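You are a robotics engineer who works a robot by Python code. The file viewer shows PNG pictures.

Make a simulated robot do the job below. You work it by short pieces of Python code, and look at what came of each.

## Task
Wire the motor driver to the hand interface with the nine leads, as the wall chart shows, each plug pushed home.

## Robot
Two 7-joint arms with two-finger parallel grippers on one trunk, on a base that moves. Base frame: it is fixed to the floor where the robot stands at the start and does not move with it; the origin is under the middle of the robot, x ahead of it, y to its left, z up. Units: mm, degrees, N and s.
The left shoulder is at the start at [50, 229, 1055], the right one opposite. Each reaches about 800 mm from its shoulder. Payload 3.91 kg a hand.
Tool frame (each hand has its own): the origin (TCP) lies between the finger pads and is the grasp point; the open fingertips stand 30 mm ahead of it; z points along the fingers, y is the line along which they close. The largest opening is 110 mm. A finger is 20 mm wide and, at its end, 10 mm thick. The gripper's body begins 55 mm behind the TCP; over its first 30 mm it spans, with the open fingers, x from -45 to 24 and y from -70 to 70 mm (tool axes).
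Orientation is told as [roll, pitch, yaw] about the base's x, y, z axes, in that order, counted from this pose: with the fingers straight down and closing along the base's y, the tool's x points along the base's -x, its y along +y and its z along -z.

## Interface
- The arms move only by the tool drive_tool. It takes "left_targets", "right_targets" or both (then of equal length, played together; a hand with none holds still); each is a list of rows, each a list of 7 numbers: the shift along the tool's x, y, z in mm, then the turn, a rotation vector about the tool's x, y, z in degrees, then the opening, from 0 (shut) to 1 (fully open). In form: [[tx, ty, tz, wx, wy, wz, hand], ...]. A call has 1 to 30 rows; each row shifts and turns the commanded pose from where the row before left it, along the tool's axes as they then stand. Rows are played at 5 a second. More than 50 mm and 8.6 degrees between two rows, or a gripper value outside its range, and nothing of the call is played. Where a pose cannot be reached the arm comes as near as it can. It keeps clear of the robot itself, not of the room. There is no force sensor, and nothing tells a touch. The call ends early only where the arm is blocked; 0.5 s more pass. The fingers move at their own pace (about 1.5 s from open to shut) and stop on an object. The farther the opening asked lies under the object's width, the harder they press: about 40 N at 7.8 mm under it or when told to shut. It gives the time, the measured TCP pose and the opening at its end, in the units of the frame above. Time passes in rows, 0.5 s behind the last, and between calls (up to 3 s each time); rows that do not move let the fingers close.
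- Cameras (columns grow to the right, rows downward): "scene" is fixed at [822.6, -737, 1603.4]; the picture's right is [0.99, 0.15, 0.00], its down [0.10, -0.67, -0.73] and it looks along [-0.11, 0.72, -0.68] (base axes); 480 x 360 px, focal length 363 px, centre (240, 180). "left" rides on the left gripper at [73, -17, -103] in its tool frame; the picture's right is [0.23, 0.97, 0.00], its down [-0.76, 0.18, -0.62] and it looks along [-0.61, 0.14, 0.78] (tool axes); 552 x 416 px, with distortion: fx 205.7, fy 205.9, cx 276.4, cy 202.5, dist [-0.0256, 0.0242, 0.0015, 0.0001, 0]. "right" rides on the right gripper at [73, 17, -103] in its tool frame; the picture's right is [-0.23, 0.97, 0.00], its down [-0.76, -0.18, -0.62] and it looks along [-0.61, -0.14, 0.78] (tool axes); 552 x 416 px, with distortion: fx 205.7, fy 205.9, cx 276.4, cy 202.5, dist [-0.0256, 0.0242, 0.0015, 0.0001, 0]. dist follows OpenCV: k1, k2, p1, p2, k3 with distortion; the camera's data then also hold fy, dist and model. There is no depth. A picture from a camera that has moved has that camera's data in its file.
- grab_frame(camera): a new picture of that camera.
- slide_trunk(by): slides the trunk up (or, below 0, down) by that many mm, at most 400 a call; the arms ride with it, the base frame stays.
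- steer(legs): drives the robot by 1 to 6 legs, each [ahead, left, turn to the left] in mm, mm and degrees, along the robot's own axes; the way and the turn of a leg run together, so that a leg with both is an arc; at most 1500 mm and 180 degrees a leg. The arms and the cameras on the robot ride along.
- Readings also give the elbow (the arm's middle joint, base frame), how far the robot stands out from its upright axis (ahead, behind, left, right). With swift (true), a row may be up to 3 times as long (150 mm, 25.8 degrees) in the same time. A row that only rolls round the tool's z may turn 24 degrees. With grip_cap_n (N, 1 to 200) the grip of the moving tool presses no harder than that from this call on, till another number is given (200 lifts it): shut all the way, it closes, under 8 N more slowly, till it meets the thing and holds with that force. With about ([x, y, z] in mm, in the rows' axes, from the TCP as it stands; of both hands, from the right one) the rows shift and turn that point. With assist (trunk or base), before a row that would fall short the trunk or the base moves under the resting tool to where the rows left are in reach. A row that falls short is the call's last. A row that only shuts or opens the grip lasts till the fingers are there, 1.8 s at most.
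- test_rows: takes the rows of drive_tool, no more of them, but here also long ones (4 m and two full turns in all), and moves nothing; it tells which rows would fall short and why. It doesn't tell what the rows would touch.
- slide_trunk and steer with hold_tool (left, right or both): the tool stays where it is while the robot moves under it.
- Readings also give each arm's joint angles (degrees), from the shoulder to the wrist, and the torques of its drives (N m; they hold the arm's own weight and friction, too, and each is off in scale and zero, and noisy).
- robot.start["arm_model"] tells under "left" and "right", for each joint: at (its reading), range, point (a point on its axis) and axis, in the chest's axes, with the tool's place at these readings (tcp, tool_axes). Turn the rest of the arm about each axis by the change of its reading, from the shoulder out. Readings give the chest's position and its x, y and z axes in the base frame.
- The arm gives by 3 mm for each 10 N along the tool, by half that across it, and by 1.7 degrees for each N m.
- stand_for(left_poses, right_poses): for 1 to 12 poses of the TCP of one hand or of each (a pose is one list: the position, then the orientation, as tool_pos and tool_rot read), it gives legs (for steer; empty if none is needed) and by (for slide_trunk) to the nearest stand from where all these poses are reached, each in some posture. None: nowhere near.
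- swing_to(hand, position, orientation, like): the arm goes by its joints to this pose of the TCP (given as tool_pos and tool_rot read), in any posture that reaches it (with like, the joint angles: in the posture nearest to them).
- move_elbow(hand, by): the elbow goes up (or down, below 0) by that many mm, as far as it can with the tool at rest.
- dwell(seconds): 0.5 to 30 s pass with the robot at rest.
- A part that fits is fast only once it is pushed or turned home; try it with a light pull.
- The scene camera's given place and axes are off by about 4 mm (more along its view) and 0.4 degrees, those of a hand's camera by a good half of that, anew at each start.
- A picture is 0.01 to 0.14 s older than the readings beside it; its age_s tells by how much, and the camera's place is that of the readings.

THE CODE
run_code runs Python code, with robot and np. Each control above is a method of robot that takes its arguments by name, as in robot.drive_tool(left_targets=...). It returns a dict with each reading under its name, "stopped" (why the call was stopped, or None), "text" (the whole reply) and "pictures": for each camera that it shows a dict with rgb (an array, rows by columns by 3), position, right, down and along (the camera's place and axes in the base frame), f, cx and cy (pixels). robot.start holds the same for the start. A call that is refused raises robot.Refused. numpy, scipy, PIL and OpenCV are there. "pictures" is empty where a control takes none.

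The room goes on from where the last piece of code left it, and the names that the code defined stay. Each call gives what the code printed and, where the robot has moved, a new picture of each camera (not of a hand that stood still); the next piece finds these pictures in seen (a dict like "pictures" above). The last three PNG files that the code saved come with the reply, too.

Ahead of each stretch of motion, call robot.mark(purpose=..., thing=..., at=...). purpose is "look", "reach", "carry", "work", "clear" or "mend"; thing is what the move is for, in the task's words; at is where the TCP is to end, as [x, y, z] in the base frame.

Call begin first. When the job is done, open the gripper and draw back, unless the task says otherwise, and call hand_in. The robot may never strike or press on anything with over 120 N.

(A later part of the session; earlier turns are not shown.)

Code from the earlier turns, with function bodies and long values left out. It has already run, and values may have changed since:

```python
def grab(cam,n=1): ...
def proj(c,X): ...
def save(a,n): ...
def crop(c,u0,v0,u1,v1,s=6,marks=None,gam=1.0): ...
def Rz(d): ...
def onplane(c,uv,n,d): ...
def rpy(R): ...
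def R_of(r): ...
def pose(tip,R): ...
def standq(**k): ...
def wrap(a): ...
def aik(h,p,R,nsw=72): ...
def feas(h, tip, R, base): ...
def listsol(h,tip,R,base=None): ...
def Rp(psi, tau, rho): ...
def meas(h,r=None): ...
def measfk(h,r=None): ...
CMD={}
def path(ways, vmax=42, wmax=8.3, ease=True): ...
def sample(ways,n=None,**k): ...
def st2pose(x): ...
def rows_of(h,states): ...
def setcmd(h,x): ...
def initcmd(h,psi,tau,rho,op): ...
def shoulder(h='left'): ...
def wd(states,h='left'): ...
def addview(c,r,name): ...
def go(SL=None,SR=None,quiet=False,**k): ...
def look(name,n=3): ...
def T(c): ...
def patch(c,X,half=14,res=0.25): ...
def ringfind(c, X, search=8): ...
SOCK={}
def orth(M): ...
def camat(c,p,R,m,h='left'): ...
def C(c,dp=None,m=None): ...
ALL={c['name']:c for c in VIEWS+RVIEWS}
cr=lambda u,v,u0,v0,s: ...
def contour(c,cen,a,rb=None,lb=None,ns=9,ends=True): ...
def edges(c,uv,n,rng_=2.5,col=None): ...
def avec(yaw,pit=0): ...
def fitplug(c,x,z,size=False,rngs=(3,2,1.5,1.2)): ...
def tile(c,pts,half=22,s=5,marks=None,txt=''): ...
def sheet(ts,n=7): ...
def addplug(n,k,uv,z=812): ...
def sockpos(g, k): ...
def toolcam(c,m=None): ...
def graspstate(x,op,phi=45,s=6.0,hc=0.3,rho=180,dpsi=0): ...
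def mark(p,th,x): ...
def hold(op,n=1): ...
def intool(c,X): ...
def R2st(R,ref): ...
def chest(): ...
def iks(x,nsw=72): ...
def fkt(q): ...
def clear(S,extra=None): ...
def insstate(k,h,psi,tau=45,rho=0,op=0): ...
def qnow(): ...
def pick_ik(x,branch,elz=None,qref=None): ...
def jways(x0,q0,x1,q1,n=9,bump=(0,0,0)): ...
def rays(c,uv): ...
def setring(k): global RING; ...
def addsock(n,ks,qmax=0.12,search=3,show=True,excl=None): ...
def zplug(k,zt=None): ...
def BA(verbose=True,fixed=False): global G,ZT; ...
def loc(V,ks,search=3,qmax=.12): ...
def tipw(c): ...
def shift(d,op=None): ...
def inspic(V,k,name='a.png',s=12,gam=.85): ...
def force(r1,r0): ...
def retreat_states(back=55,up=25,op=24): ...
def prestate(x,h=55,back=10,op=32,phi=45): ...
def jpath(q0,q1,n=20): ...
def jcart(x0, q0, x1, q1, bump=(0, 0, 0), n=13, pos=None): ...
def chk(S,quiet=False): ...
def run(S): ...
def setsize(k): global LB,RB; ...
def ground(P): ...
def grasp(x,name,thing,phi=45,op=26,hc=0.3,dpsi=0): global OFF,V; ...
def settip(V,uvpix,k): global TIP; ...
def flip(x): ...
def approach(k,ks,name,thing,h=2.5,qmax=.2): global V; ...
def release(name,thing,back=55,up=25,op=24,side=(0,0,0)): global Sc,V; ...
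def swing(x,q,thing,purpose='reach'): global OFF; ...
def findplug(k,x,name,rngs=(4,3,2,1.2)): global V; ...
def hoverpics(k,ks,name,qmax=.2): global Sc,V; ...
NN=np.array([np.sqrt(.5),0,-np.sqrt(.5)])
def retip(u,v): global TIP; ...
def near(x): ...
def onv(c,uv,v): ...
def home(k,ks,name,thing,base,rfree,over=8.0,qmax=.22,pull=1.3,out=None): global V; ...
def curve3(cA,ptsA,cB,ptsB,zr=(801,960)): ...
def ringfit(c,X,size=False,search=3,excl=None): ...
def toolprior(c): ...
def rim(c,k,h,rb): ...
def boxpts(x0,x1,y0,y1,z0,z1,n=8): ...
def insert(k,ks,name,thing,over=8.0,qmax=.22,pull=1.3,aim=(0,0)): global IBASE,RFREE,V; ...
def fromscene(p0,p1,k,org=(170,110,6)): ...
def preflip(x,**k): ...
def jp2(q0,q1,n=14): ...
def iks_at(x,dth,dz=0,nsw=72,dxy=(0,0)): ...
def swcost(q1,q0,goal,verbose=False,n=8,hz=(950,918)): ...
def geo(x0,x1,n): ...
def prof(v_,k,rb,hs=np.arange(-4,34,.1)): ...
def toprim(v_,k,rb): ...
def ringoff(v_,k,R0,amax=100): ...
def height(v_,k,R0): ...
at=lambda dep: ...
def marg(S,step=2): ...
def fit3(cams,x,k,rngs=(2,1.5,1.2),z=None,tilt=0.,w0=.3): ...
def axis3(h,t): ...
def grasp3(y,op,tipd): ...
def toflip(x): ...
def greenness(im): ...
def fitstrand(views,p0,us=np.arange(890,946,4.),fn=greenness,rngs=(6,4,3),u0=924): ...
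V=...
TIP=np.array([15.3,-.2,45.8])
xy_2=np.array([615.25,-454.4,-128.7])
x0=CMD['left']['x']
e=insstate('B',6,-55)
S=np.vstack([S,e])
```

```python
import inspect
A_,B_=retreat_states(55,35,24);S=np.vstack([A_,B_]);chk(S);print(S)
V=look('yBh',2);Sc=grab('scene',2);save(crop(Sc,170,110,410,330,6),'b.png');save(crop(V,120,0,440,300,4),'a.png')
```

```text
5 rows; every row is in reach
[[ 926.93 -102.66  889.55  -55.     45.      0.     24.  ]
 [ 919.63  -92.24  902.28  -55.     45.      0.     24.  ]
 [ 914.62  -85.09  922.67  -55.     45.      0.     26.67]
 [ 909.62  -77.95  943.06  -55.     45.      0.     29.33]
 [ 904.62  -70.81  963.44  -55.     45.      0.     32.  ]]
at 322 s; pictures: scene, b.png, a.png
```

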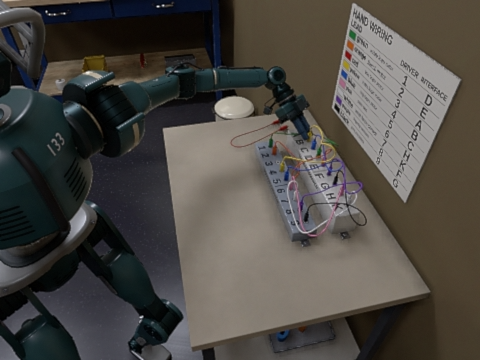

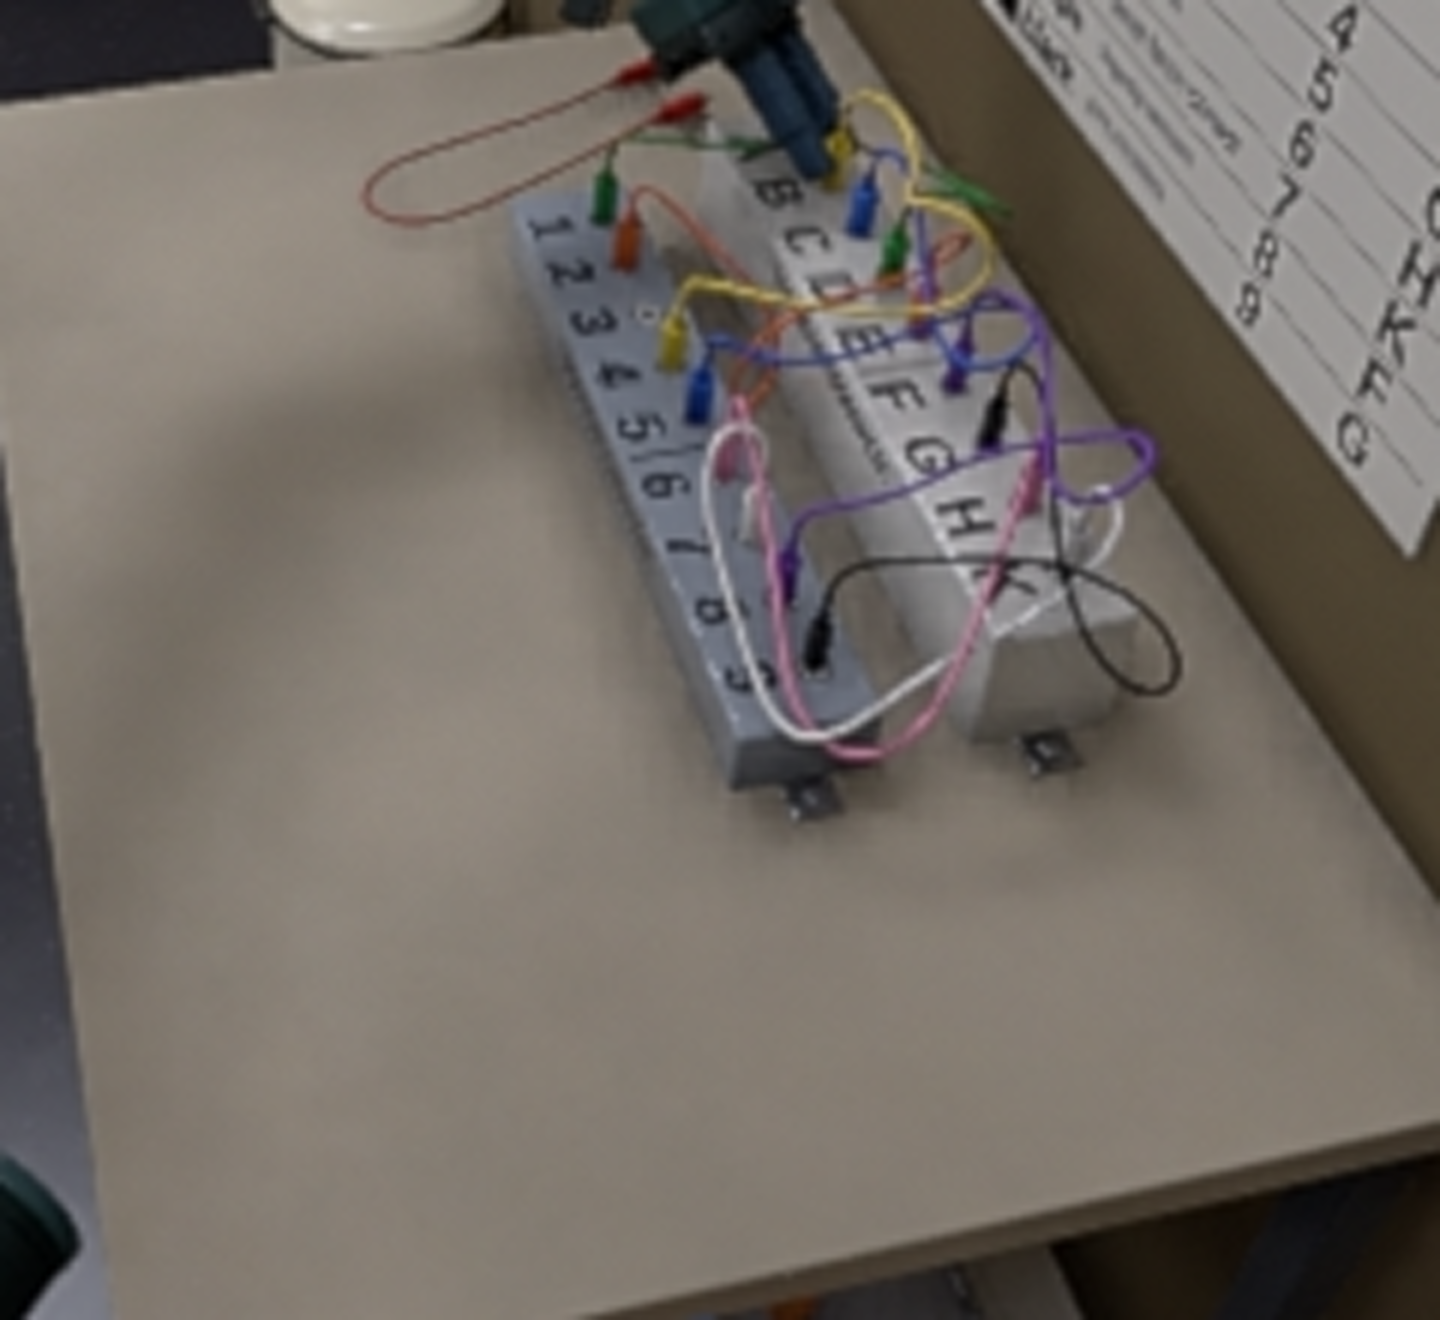

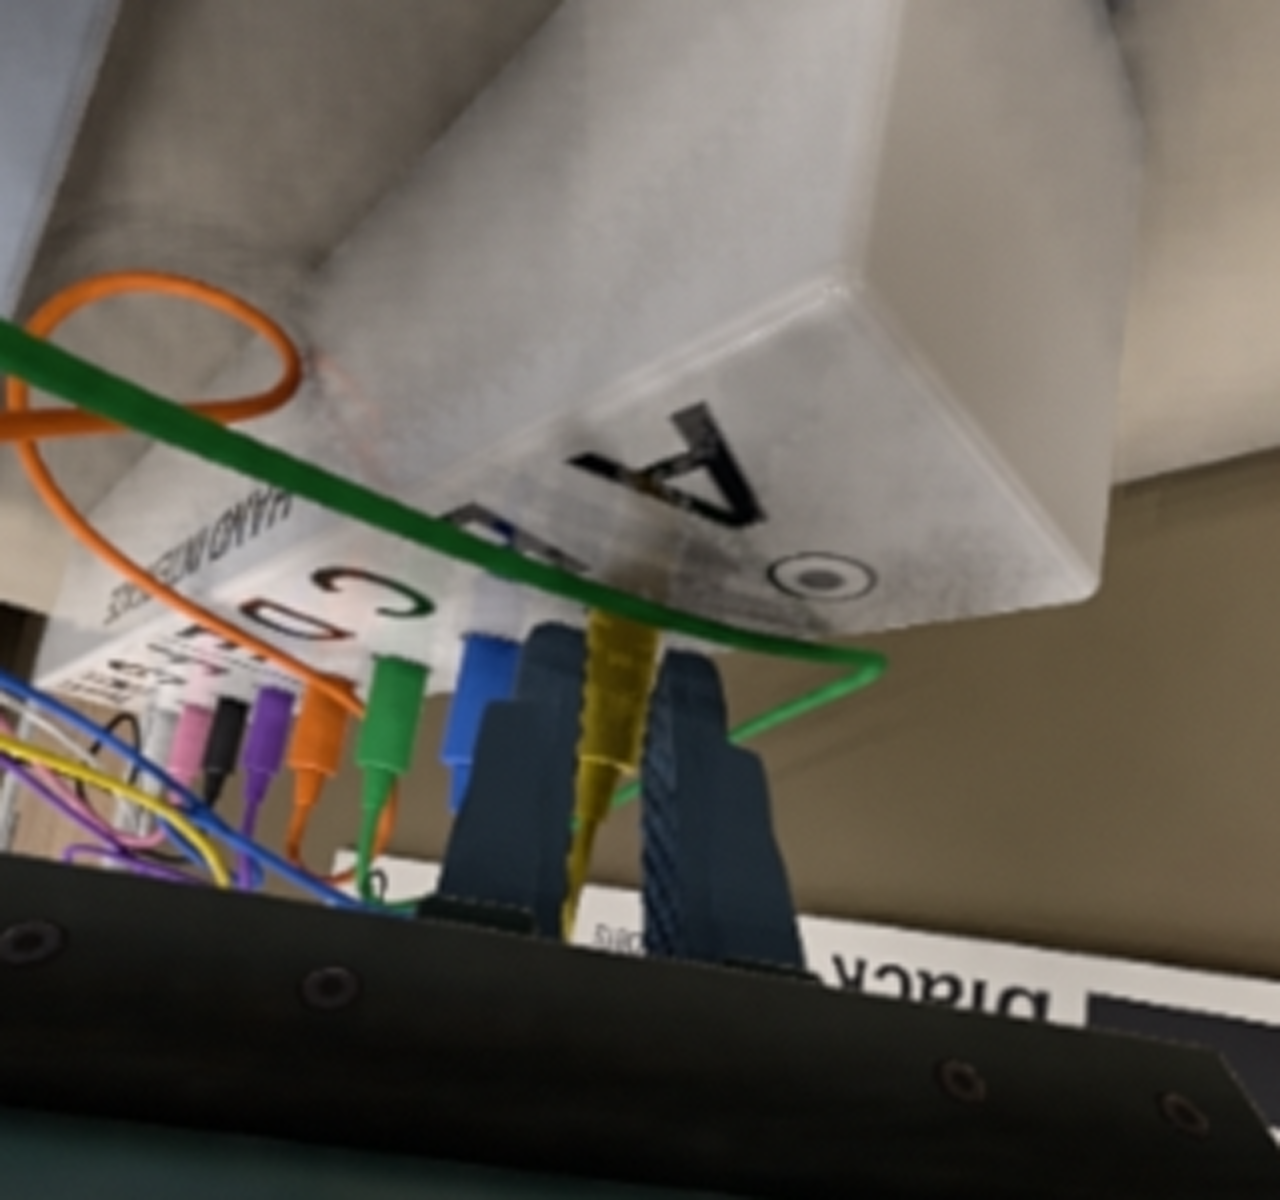

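```python
release('yBr','yellow plug in socket B',back=55,up=35,op=22)
c=loc(V,'A');print('B',toprim(V,'B',6.8),'C',toprim(V,'C',6.8))
```

```text
t 323.5 cmd tip [904.62 -70.81 963.44 -55.    45.     0.    32.  ] err [-2.   -0.54 -1.06] [-1.73 -0.68 -1.52] rot [-0.12 -0.17  0.27] gap 32.0 
 q [120.6, 116.2, -105.8, 61.5, 113.0, -72.8, -65.6] chestz 1166.9 ["left joints allow a turn about the tool's z of: [100.0, -250.0]"]
yBr A(0.1,0.8 q0.11)
  dp [-0.26 -0.62  0.21 -0.01  0.   -0.  ] res px 0.02
B (np.float64(27.7), np.float64(28.5), np.float64(12.0)) C (np.float64(27.0), np.float64(27.9), np.float64(16.0))
at 323 s; pictures: scene, left, b.png, a.png
```

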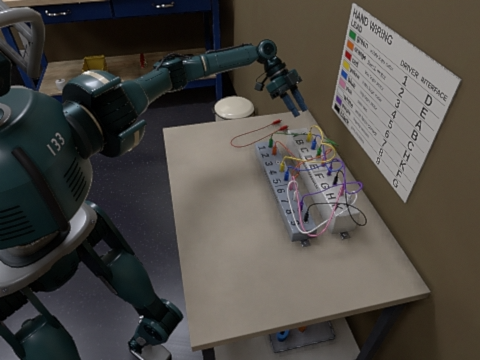

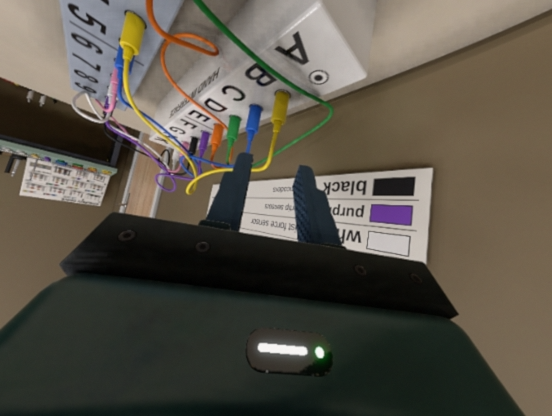

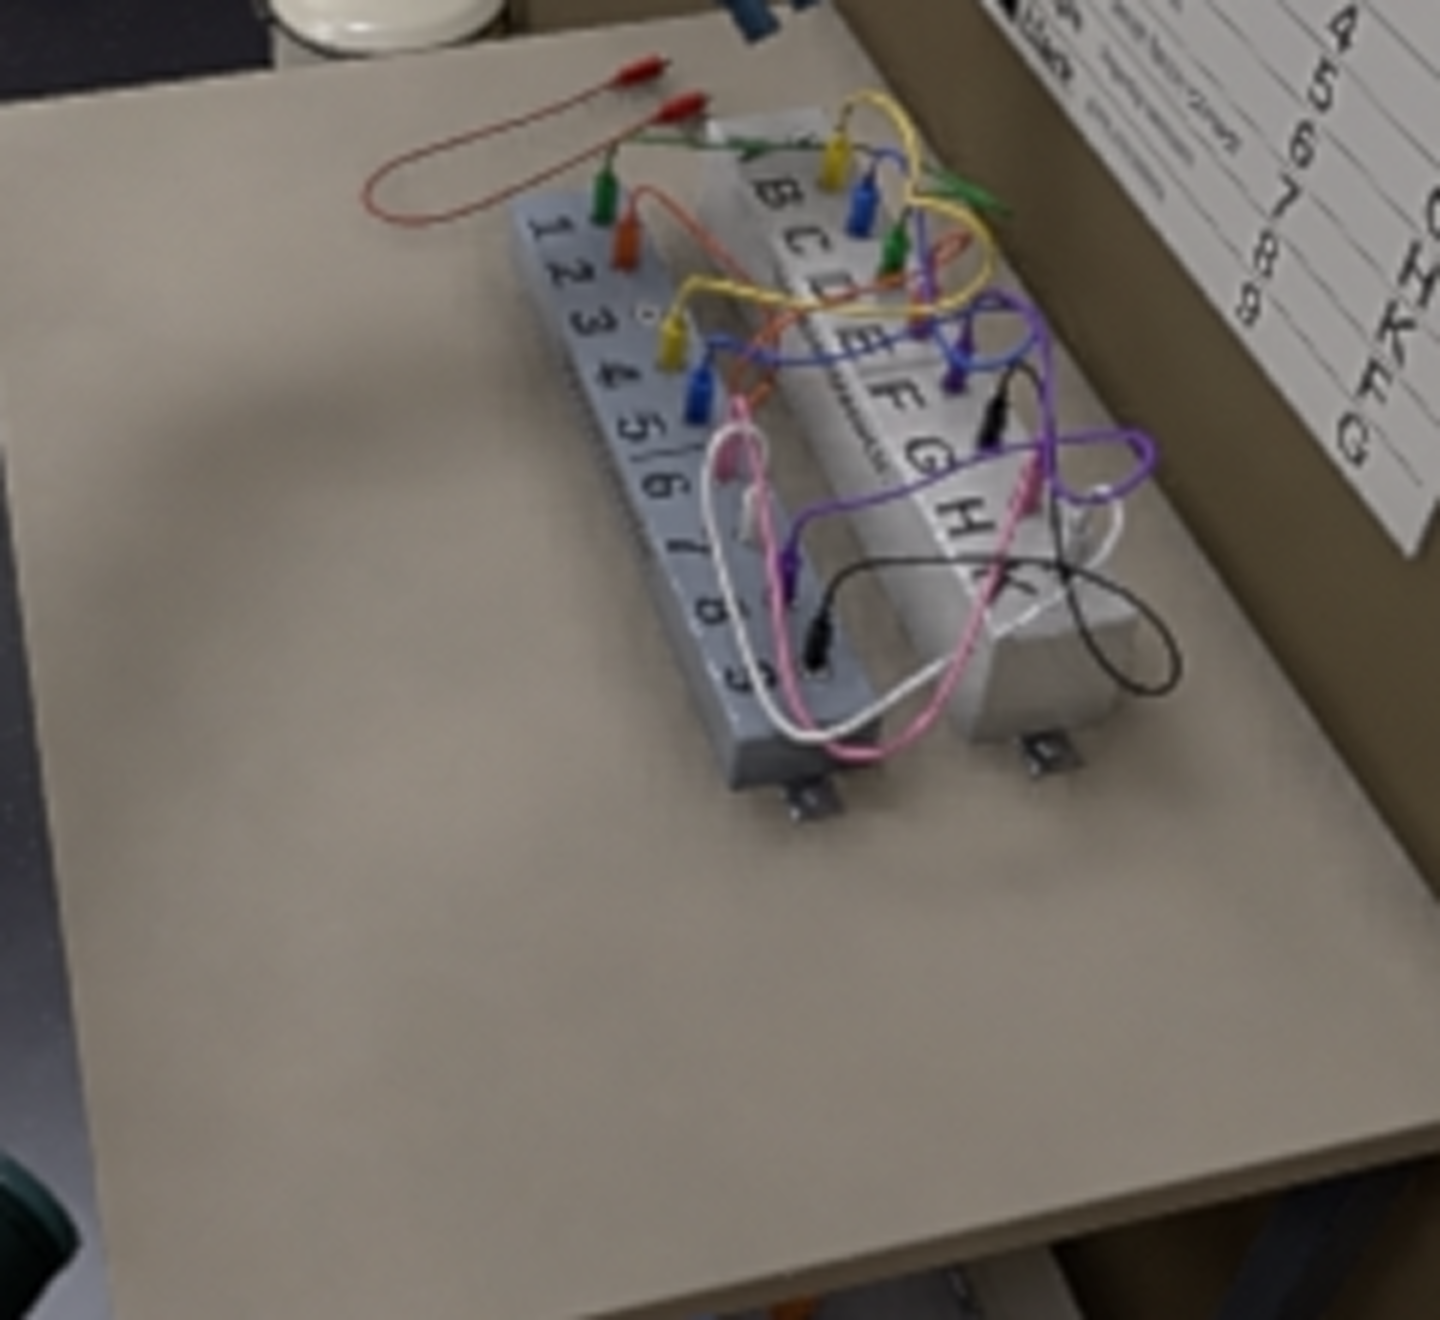

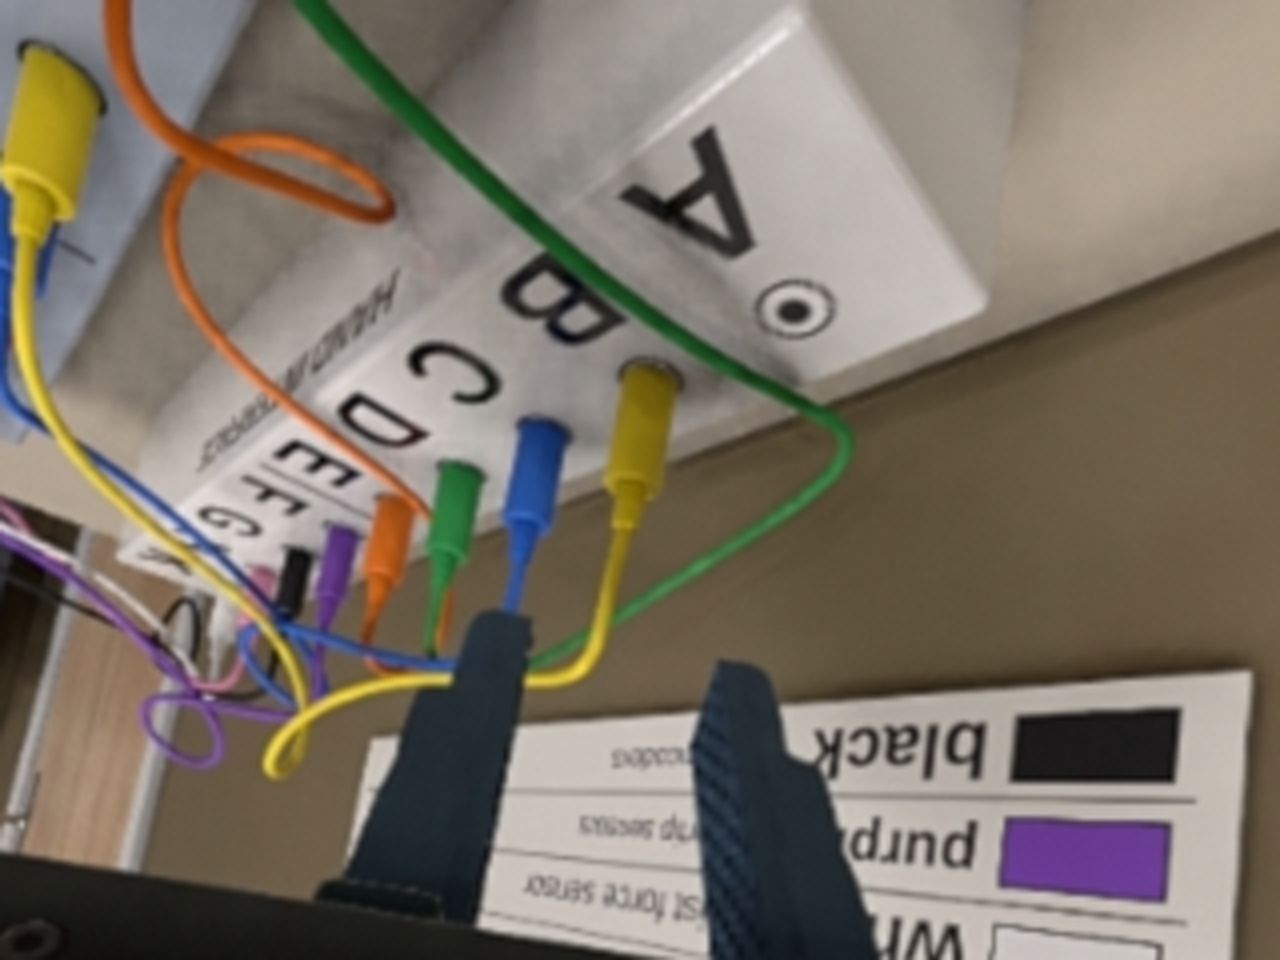

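```python
V=look('yBr2',4);c=loc(V,'A')
for k in 'BCD': print(k,toprim(V,k,6.8))
def ring(k,h,r):
    a=np.linspace(0,2*np.pi,60);return SOCK[k]+np.c_[r*np.cos(a),r*np.sin(a),np.full(60,h)]
m=np.vstack([proj(c,ring(k,h,6.8)) for k in 'BCD' for h in (0,27)])
a=crop(V,220,80,300,145,10);b=crop(V,220,80,300,145,10,m,.6)
save(np.vstack([a,b]),'a.png')
```

```text
yBr2 A(0.1,0.8 q0.11)
  dp [-0.26 -0.62  0.21 -0.01  0.   -0.  ] res px 0.02
B (np.float64(27.7), np.float64(28.5), np.float64(13.0))
C (np.float64(27.0), np.float64(27.9), np.float64(17.0))
D (np.float64(26.8), np.float64(27.7), np.float64(13.0))
at 323 s; pictures: a.png
```

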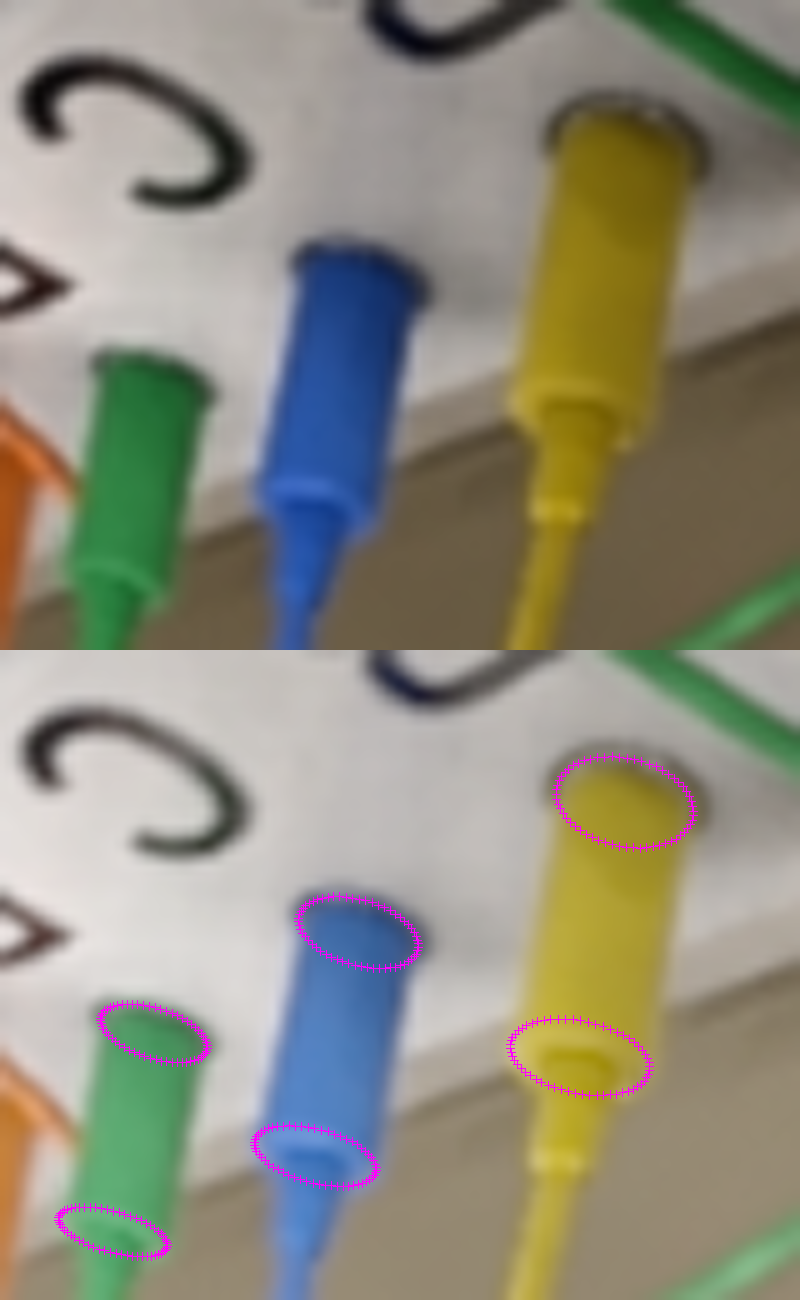

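```python
out=[]
for n,k in [('oEr','E'),('g1r2','1'),('gDr','D'),('b5r','5'),('bCr','C'),('y4r','4'),('yBr2','B')]:
    v_=ALL[n];c=C(v_);p=proj(c,[SOCK[k]+[0,0,14]])[0];x0=int(p[0]-16);y0=int(p[1]-28)
    print(n,toprim(v_,k,6.8),c['position']-SOCK[k],v_.get('dp'))
    out.append(crop(v_,x0,y0,x0+32,y0+56,7))
save(np.hstack(out),'a.png')
```

```text
oEr (np.float64(26.2), np.float64(27.1), np.float64(18.0)) [-93.48 164.61 127.66] [-0.73 -1.42  0.62 -0.02  0.01 -0.01]
g1r2 (np.float64(27.6), np.float64(28.5), np.float64(18.0)) [-181.4    44.87  124.39] [ 0.01 -0.23  0.16  0.03 -0.04 -0.04]
gDr (np.float64(27.1), np.float64(28.0), np.float64(10.0)) [-92.2  165.17 129.82] [-0.68 -0.5   0.24 -0.01  0.01 -0.  ]
b5r (np.float64(27.5), np.float64(28.3), np.float64(18.0)) [-168.23   73.26  124.66] [ 0.02 -1.03  0.03 -0.02 -0.   -0.  ]
bCr (np.float64(27.3), np.float64(28.3), np.float64(16.0)) [-116.42  170.82  133.07] [-0.12  0.    0.06 -0.    0.   -0.  ]
y4r (np.float64(27.3), np.float64(28.2), np.float64(17.0)) [-157.2    94.18  124.94] [-0.15 -0.26 -0.24  0.04 -0.03 -0.07]
yBr2 (np.float64(27.7), np.float64(28.5), np.float64(13.0)) [-119.19  143.53  128.17] [-0.26 -0.62  0.21 -0.01  0.   -0.  ]
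at 323 s; pictures: a.png
```

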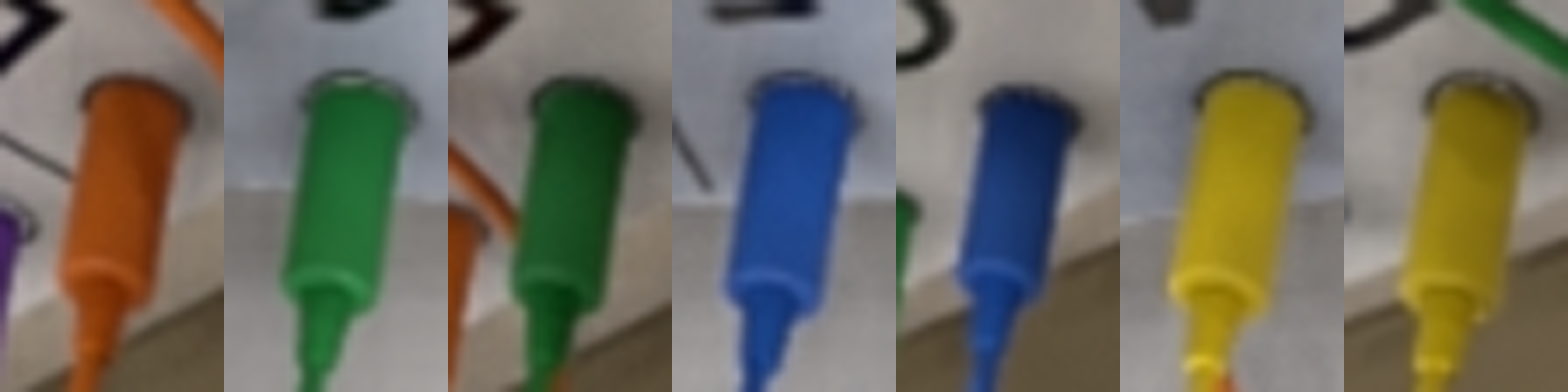

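```python
LP=10.; TIP=np.array([15.3,-.2,45.8]);setsize('r')
print('r1',fromscene((661,66),(624,80),'r'));print('r0',fromscene((702,101),(664,115),'r'))
save(crop(Sc,220,110,300,155,14),'a.png')
```

```text
r1 [891.34 120.17  19.42]
r0 [904.44  77.45  18.05]
at 323 s; pictures: a.png
```

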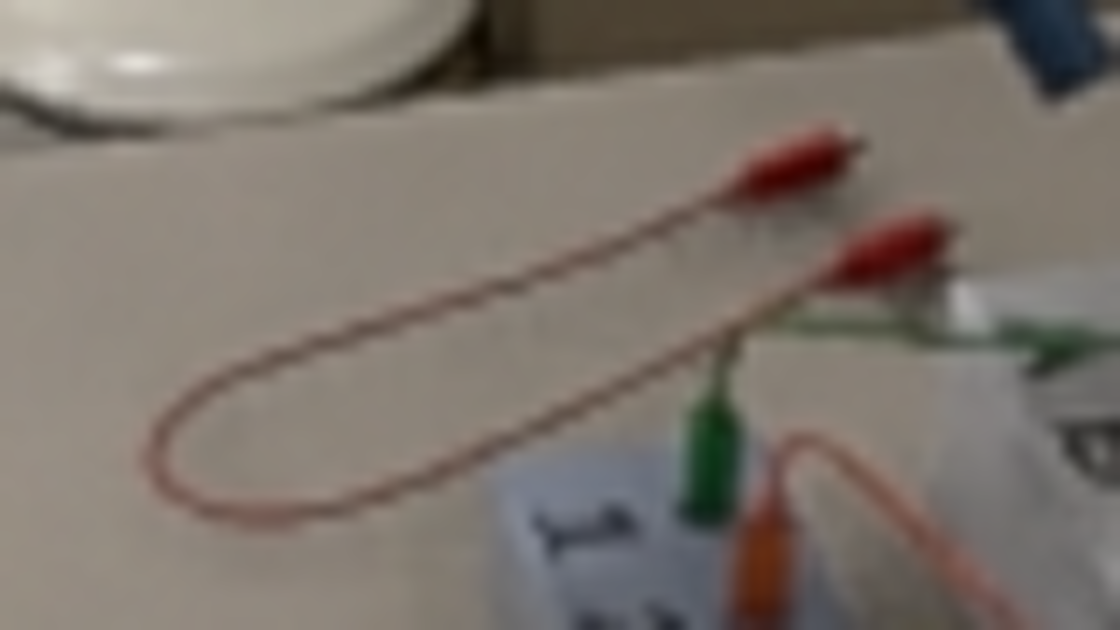

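```python
x0=CMD['left']['x'].copy()
R1=np.array([890,119.5,19.]);R0=np.array([902,76,15.])
for nm,X in (('r1',R1),('r0',R0)):
  for rho in (180,-180):
    ps=prestate(X,op=34,h=55);ps[5]=rho
    mid=(x0+ps)/2;mid[2]=955;mid[5]=rho*(.3 if rho>0 else .5);mid[3]=x0[3]+(ps[3]-x0[3])*(.65 if rho>0 else .5)
    mid[0]-=15
    S=sample([x0,mid,ps]);g_=graspstate(X,28);g_[5]=rho
    print(nm,rho,end=' ');chk(np.vstack([S,sample([ps,g_])]));print(clear(S),wd(S)[[0,-1]],marg([ps,g_],1))
    print(robot.test_rows(left_targets=rows_of('left',np.vstack([S,sample([ps,g_])])))['text'][:400])
```

```text
r1 180 21 rows; every row is in reach
[78, 88, 83, 142, 138, 136, 132, 129, 125, 119, 113, 106, 99, 93, 86, 78, 71, 63, 55] [525 511] [36, 45]
every row is in reach
r1 -180 31 rows; every row is in reach
[79, 78, 76, 75, 88, 89, 90, 91, 92, 93, 141, 141, 140, 140, 138, 136, 132, 128, 123, 118, 112, 106, 99, 92, 85, 78, 70, 62, 55] [542 511] [36, 45]
Traceback (most recent call last):
  File "code187", line 10, in <module>
    print(robot.test_rows(left_targets=rows_of('left',np.vstack([S,sample([ps,g_])])))['text'][:400])
          ~~~~~~~~~~~~~~~^^^^^^^^^^^^^^^^^^^^^^^^^^^^^^^^^^^^^^^^^^^^^^^^^^^^^^^^^^^^^
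Refused: the rows must be a list of 1 to 30 entries
at 323 s; pictures: scene
```

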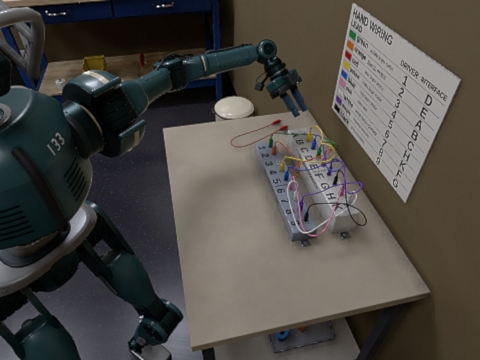

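```python
x0=CMD['left']['x'].copy()
ps=prestate(R0,op=34,h=55)
mid=(x0+ps)/2;mid[2]=950;mid[5]=180*.35;mid[3]=x0[3]+(ps[3]-x0[3])*.62;mid[0]-=8
S=sample([x0,mid,ps]);g_=graspstate(R0,28)
print(clear(S),wd(S)[[0,-1]],marg([ps,g_],1))
if chk(np.vstack([S,sample([ps,g_])])):
    mark('reach','red lead, first plug',ps);run(S)
    XR=findplug('r',R0,'r1pre')
```

```text
[77, 73, 68, 74, 135, 131, 128, 124, 119, 112, 106, 99, 92, 85, 78, 70, 63, 55] [529 497] [36, 40]
20 rows; every row is in reach
t 327.6 cmd tip [894.38  74.19 863.08  15.    45.   180.    34.  ] err [ 0.19 -0.99 -1.79] [-0.86 -0.47 -1.79] rot [-0.16  0.06 -0.04] gap 33.3 
 q [91.5, 121.3, -119.4, 78.5, 59.8, -22.9, -133.3] chestz 1168.4 ["left joints allow a turn about the tool's z of: [240.0, -360.0]"]
[903.65  75.41  20.51] 0.10533717097608314 sized [903.65  75.43  20.42   6.6   27.35] 0.047917851299528406 off [-0.61 -1.03 -1.81]
at 328 s; pictures: scene, left, a.png
```

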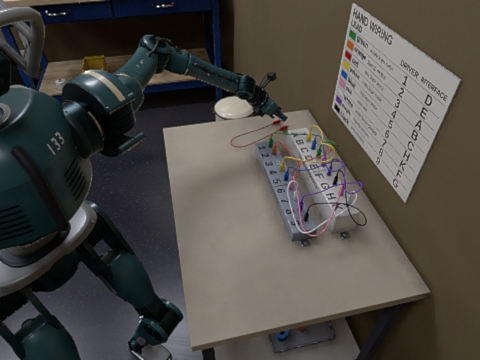

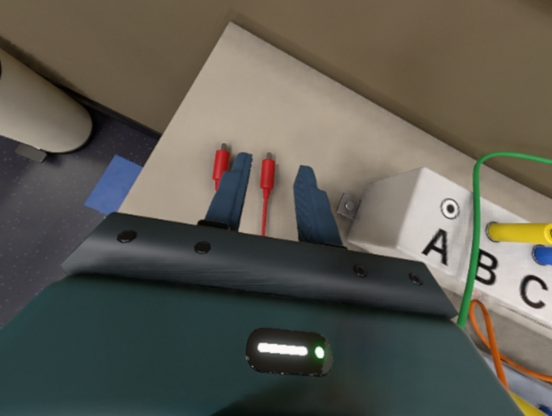

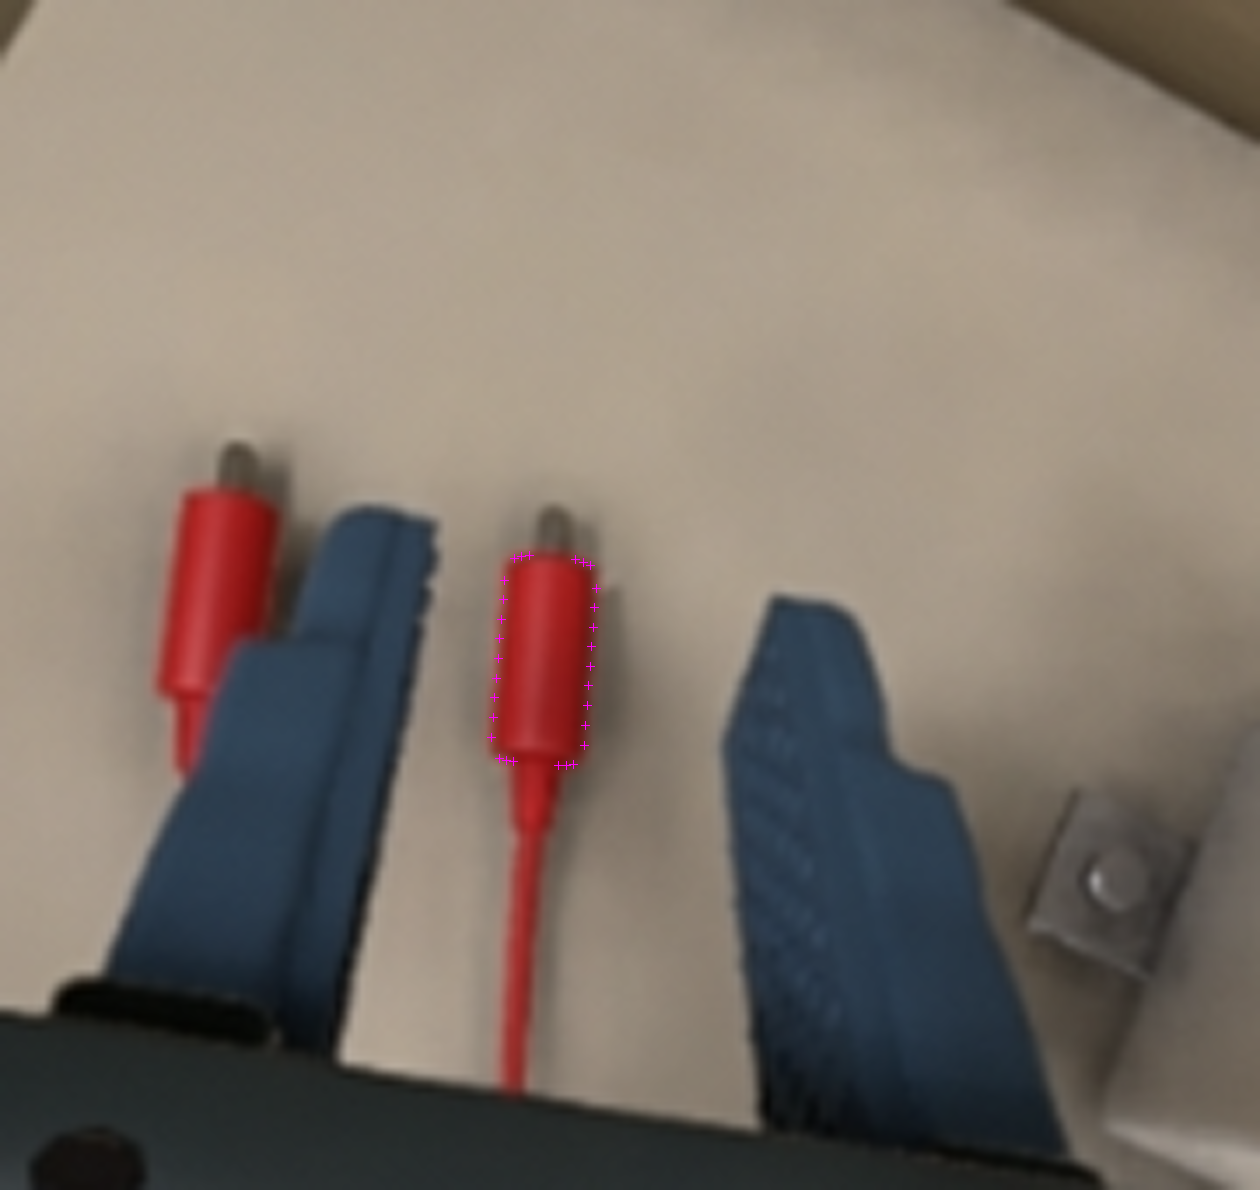

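```python
print(clear([graspstate(XR,28)]))
grasp(XR,'r1g','red lead, first plug',op=28,hc=0)
```

```text
[0]
5 rows; every row is in reach
t 329.3 cmd tip [905.27  76.83 809.78  20.42  45.   180.     0.  ] err [-0.02 -0.4  -1.9 ] [-0.29 -1.12 -2.52] rot [-0.2  -0.07 -0.13] gap 12.0 
 q [103.6, 116.3, -133.8, 71.1, 47.5, -22.5, -117.8] chestz 1161.9 ["left joints allow a turn about the tool's z of: [230.0, -350.0]"]
off [-0.51 -0.18 -1.94]
at 329 s; pictures: scene, left, a.png
```

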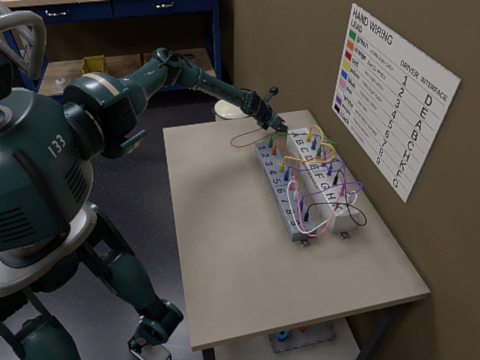

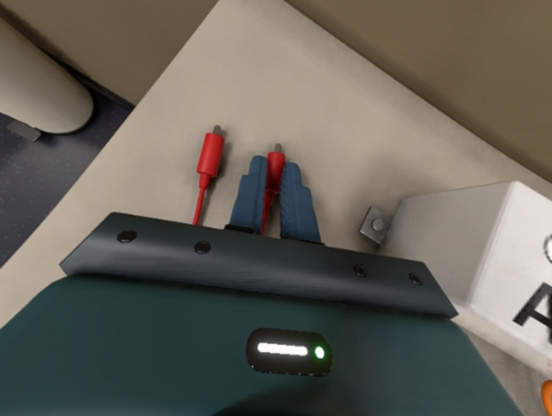

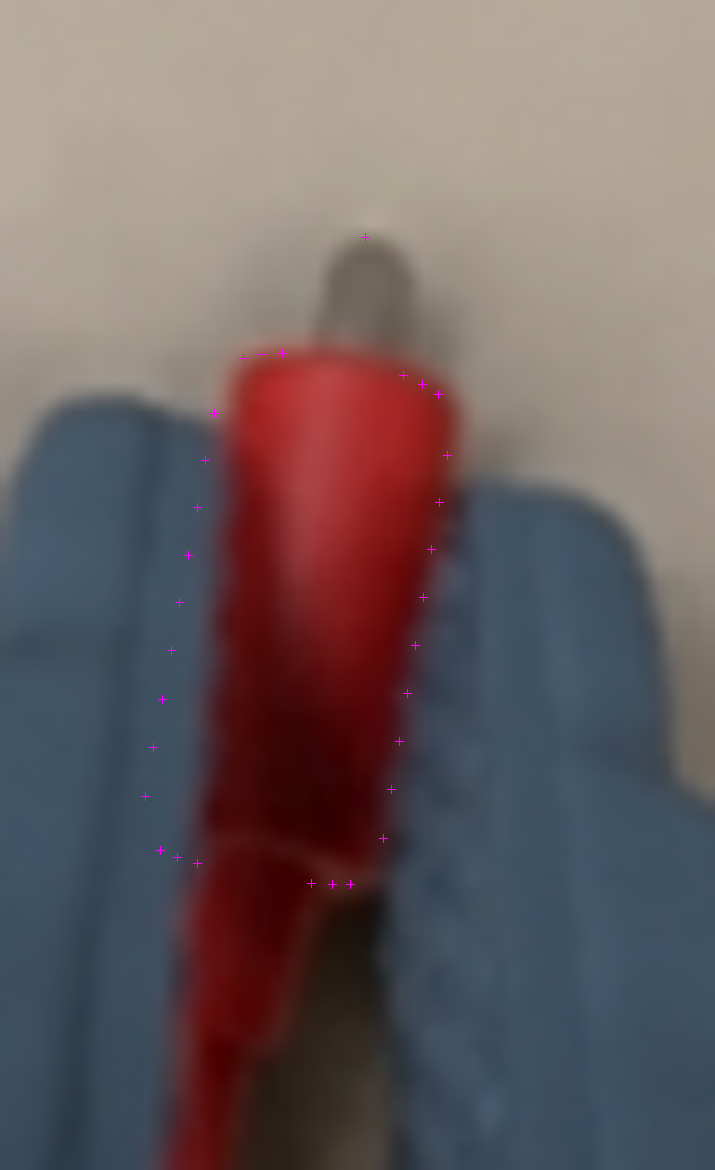

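```python
settip(V,cr(374,238,250,125,13),'r')
OFF=np.array([-1,-.5,-1.])
x0=CMD['left']['x'].copy();h3=insstate('3',6,-20)
W=[x0,x0+[-12,-4,22,0,0,0,0],[850,55,880,14,45,155,0],[775,15,932,4,45,100,0],[730,-62,950,-10,45,35,0],[752,-130,932,-20,45,0,0],h3+[-10,2,26,0,0,0,0]]
S=np.vstack([sample([np.array(w,float) for w in W]),h3+[-2,0,10,0,0,0,0],h3+[0,0,2,0,0,0,0],h3])
print(h3);chk(S);print(clear(S,TIP));print(wd(S));print(marg(S,3))
print(np.round(S[:,:6]).astype(int))
```

```text
TIP [15.39  0.34 45.74]
[ 810.25 -144.35  869.32  -20.     45.      0.      0.  ]
24 rows; every row is in reach
[36, 53, 63, 73, 84, 93, 101, 109, 115, 120, 123, 126, 129, 129, 129, 129, 126, 123, 116, 58, 33, 17, 9, 7]
[487 467 453 438 422 408 395 383 373 363 353 343 333 324 317 310 307 305 305 318 349 360 364 365]
[36, 25, 16, 10, 6, 4, 5, 23]
[[ 884   69  845   20   45  178]
 [ 867   63  864   17   45  168]
 [ 855   57  876   15   45  158]
 [ 840   51  888   13   45  149]
 [ 826   44  900   11   45  139]
 [ 812   38  910    9   45  130]
 [ 799   31  919    8   45  121]
 [ 787   24  926    6   45  111]
 [ 777   17  931    4   45  102]
 [ 768    8  935    2   45   92]
 [ 758   -2  939    1   45   83]
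 [ 750  -12  943   -1   45   73]
 [ 742  -23  946   -3   45   64]
 [ 735  -35  948   -6   45   54]
 [ 731  -49  950   -8   45   44]
 [ 730  -63  950  -10   45   34]
 [ 732  -79  949  -13   45   24]
 [ 735  -96  946  -16   45   14]
 [ 742 -116  940  -19   45    4]
 [ 767 -136  920  -20   45    0]
 [ 800 -142  895  -20   45    0]
 [ 808 -144  879  -20   45    0]
 [ 810 -144  871  -20   45    0]
 [ 810 -144  869  -20   45    0]]
at 329 s; pictures: scene
```

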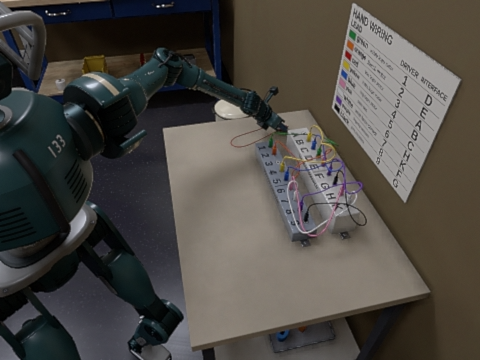

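```python
def mk(W,h): return np.vstack([x0+[-2,-1,8,0,0,0,0],sample([np.array(w,float) for w in W]),h+[-2,0,10,0,0,0,0],h+[0,0,2,0,0,0,0],h])
for psi,z1,t1,ub in [(-25,925,45,735),(-25,925,38,735),(-25,905,45,725),(-28,925,40,740)]:
    h3=insstate('3',6,psi)
    W=[x0+[-2,-1,8,0,0,0,0],x0+[-14,-5,28,-1,0,-3,0],[850,55,872,10,45,155,0],[778,15,z1-15,-4,(t1+45)/2,100,0],[ub,-62,z1,-19,t1,35,0],[ub+20,-128,z1-5,psi,(t1+45)/2,0,0],h3+[-10,3,26,0,0,0,0]]
    S=mk(W,h3);print(psi,z1,t1,ub,end=' ');chk(S);print(marg(S,2),min(clear(S,TIP)[2:-4]))
```

```text
-25 925 45 735 24 rows; every row is in reach
[43, 30, 24, 19, 17, 14, 11, 10, 3, 5, 20, 24] 53
-25 925 38 735 24 rows; every row is in reach
[43, 30, 24, 19, 16, 13, 10, 5, 6, 8, 20, 24] 52
-25 905 45 725 25 rows; every row is in reach
[43, 30, 26, 22, 20, 18, 16, 14, 10, 4, 14, 22, 24] 36
-28 925 40 740 24 rows; every row is in reach
[43, 30, 25, 19, 16, 13, 11, 7, 6, 10, 19, 24] 52
at 329 s; pictures: scene
```

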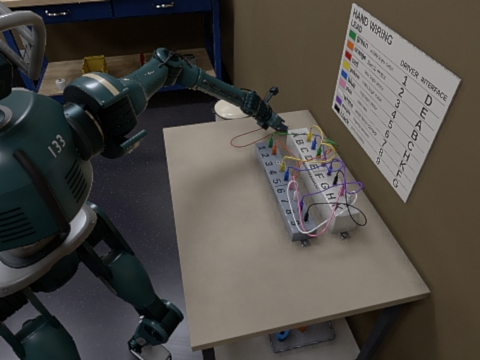

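```python
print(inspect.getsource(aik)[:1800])
print([j['range'] for j in robot.start['arm_model']['left']['joints']] if 'joints' in robot.start['arm_model']['left'] else robot.start['arm_model']['left'].keys())
for n in ['b5h','y4h','g1h']: print(n,ALL[n]['r']['left_joint angles'],ALL[n]['r']['left_elbow'] if 'left_elbow' in ALL[n]['r'] else '')
psi,z1,t1,ub=-25,925,45,735
h3=insstate('3',6,psi)
W=[x0+[-2,-1,8,0,0,0,0],x0+[-14,-5,28,-1,0,-3,0],[850,55,872,10,45,155,0],[778,15,z1-15,-4,(t1+45)/2,100,0],[ub,-62,z1,-19,t1,35,0],[ub+20,-128,z1-5,psi,(t1+45)/2,0,0],h3+[-10,3,26,0,0,0,0]]
S=mk(W,h3)
cp,cR=chest()
for x in S[[0,6,10,14,16,18,20,23]]:
    p,R=st2pose(x);o=aik('left',cR.T@(p-cp),cR.T@R,72);o=o[(o[:,5]<0)&(o[:,0]>15)&(o[:,2]<10)]
    i=np.argsort(-o[:,-1])[:2];print(np.round(x[:6]).astype(int),[np.round(o[j]).astype(int).tolist() for j in i])
```

```text
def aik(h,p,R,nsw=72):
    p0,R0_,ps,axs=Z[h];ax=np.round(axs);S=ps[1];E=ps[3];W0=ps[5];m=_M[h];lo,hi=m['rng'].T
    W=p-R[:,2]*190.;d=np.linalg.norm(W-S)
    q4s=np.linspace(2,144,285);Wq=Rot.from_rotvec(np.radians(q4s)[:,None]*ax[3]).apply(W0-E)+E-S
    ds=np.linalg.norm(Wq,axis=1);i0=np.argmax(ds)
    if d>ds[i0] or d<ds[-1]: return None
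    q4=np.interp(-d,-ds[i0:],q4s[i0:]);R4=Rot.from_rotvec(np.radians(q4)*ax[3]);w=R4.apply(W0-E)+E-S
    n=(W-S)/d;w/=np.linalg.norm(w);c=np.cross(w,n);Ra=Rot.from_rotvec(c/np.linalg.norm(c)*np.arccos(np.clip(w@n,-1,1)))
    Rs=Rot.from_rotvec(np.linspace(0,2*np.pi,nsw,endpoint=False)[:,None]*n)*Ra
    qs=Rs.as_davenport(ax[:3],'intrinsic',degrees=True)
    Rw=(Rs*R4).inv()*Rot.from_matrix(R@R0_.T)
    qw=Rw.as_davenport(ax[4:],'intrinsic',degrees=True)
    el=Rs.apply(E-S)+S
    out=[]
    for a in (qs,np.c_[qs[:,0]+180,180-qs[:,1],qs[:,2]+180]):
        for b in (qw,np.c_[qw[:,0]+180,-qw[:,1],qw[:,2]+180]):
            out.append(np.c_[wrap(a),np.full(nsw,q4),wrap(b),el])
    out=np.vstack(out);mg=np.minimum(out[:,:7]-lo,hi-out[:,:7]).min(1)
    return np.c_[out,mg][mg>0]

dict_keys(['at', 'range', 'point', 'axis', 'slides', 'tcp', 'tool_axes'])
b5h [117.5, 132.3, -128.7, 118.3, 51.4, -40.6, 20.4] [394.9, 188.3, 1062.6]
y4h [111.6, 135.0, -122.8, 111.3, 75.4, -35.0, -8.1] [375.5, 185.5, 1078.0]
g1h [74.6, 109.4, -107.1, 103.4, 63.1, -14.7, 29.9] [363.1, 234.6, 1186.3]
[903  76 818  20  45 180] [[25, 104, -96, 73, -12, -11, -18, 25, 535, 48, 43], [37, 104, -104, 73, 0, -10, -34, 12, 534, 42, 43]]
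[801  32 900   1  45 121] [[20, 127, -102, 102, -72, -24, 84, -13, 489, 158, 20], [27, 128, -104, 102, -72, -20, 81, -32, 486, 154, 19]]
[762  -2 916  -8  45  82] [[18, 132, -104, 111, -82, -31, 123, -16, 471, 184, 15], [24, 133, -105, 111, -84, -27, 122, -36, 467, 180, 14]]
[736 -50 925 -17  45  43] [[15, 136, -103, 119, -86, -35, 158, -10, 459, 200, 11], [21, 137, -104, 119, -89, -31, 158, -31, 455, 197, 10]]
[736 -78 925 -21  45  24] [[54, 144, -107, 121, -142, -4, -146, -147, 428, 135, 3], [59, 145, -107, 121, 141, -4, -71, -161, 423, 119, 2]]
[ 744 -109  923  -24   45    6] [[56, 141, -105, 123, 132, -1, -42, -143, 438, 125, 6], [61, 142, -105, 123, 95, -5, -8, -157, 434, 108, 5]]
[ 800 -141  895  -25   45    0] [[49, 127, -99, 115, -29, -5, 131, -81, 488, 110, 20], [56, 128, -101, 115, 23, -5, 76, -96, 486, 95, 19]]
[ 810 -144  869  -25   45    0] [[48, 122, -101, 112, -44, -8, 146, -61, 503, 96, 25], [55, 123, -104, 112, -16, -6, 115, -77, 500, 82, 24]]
at 329 s; pictures: none, as the robot has not moved
```

```python
def fam(S,q1=105,step=2):
    out=[]
    for x in S[::step]:
        p,R=st2pose(x);o=aik('left',cR.T@(p-cp),cR.T@R,120);o=o[(o[:,5]<0)&(o[:,2]<10)&(o[:,1]>90)]
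        if not len(o): out.append(None);continue
        j=np.argmin(abs(o[:,0]-q1));out.append(tuple(np.round(o[j,[0,1,5,6]]).astype(int).tolist()))
    return out
for psi,z1,t1,ub,pm in [(-25,925,45,735,-19),(-25,910,45,745,-19),(-28,910,45,745,-30),(-28,910,36,745,-30),(-28,910,52,745,-30)]:
    h3=insstate('3',6,psi)
    W=[x0+[-2,-1,8,0,0,0,0],x0+[-14,-5,28,-1,0,-3,0],[850,55,868,8,45,155,0],[782,15,z1-10,(pm+8)/2,(t1+45)/2,100,0],[ub,-62,z1,pm,t1,35,0],[ub+15,-128,z1,psi,(t1+45)/2,0,0],h3+[-10,3,26,0,0,0,0]]
    S=mk(W,h3);print(psi,z1,t1,ub,pm,len(S),fam(S),clear(S,TIP)[2:-4])
```

```text
-25 925 45 735 -19 25 [(106, 119, -26, -123), (104, 133, -32, -129), (106, 141, -36, -127), (104, 146, -38, -116), (93, 147, -31, -100), (79, 147, -20, -86), (69, 147, -11, -81), (61, 146, -5, -95), (63, 146, -6, -59), (70, 146, -13, -18), (102, 146, -40, 1), (105, 137, -34, 5), (106, 136, -33, 5)] [49, 58, 67, 76, 84, 91, 97, 100, 102, 104, 105, 105, 105, 104, 103, 102, 102, 102, 54]
-25 910 45 745 -19 24 [(106, 119, -26, -123), (106, 134, -33, -132), (105, 141, -35, -126), (104, 146, -37, -114), (93, 147, -28, -97), (82, 146, -19, -83), (77, 147, -16, -71), (73, 146, -12, -56), (77, 147, -17, -33), (86, 147, -25, -10), (104, 139, -37, 3), (106, 137, -33, 5)] [50, 57, 64, 70, 75, 79, 83, 86, 88, 89, 83, 84, 84, 83, 82, 80, 78, 47]
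-28 910 45 745 -30 24 [(106, 119, -26, -123), (106, 134, -34, -131), (105, 141, -35, -129), (105, 147, -38, -122), (91, 146, -28, -113), (85, 147, -25, -109), (81, 147, -25, -104), (79, 147, -24, -87), (82, 147, -24, -57), (88, 147, -27, -24), (104, 139, -36, -4), (105, 136, -32, -3)] [50, 58, 64, 70, 76, 80, 84, 87, 88, 82, 83, 74, 83, 82, 81, 80, 78, 47]
-28 910 36 745 -30 24 [(106, 119, -26, -123), (106, 134, -34, -131), (105, 141, -36, -129), (106, 146, -42, -122), (100, 147, -42, -110), (92, 146, -39, -98), (91, 147, -42, -83), (90, 146, -44, -63), (96, 147, -47, -40), (99, 146, -46, -17), (104, 139, -36, -4), (105, 136, -32, -3)] [50, 57, 64, 71, 76, 81, 85, 88, 89, 80, 81, 73, 81, 80, 79, 78, 77, 47]
-28 910 52 745 -30 25 [(106, 119, -26, -123), (104, 133, -32, -129), (105, 141, -34, -129), (105, 147, -35, -124), (91, 147, -22, -118), (82, 146, -16, -128), (79, 147, -18, -133), (77, 147, -19, -126), (77, 146, -16, -107), (79, 146, -13, -65), (96, 146, -29, -8), (105, 137, -34, -3), (105, 136, -32, -3)] [49, 57, 63, 69, 74, 78, 82, 85, 86, 88, 84, 51, 74, 85, 84, 82, 80, 78, 46]
at 329 s; pictures: none, as the robot has not moved
```

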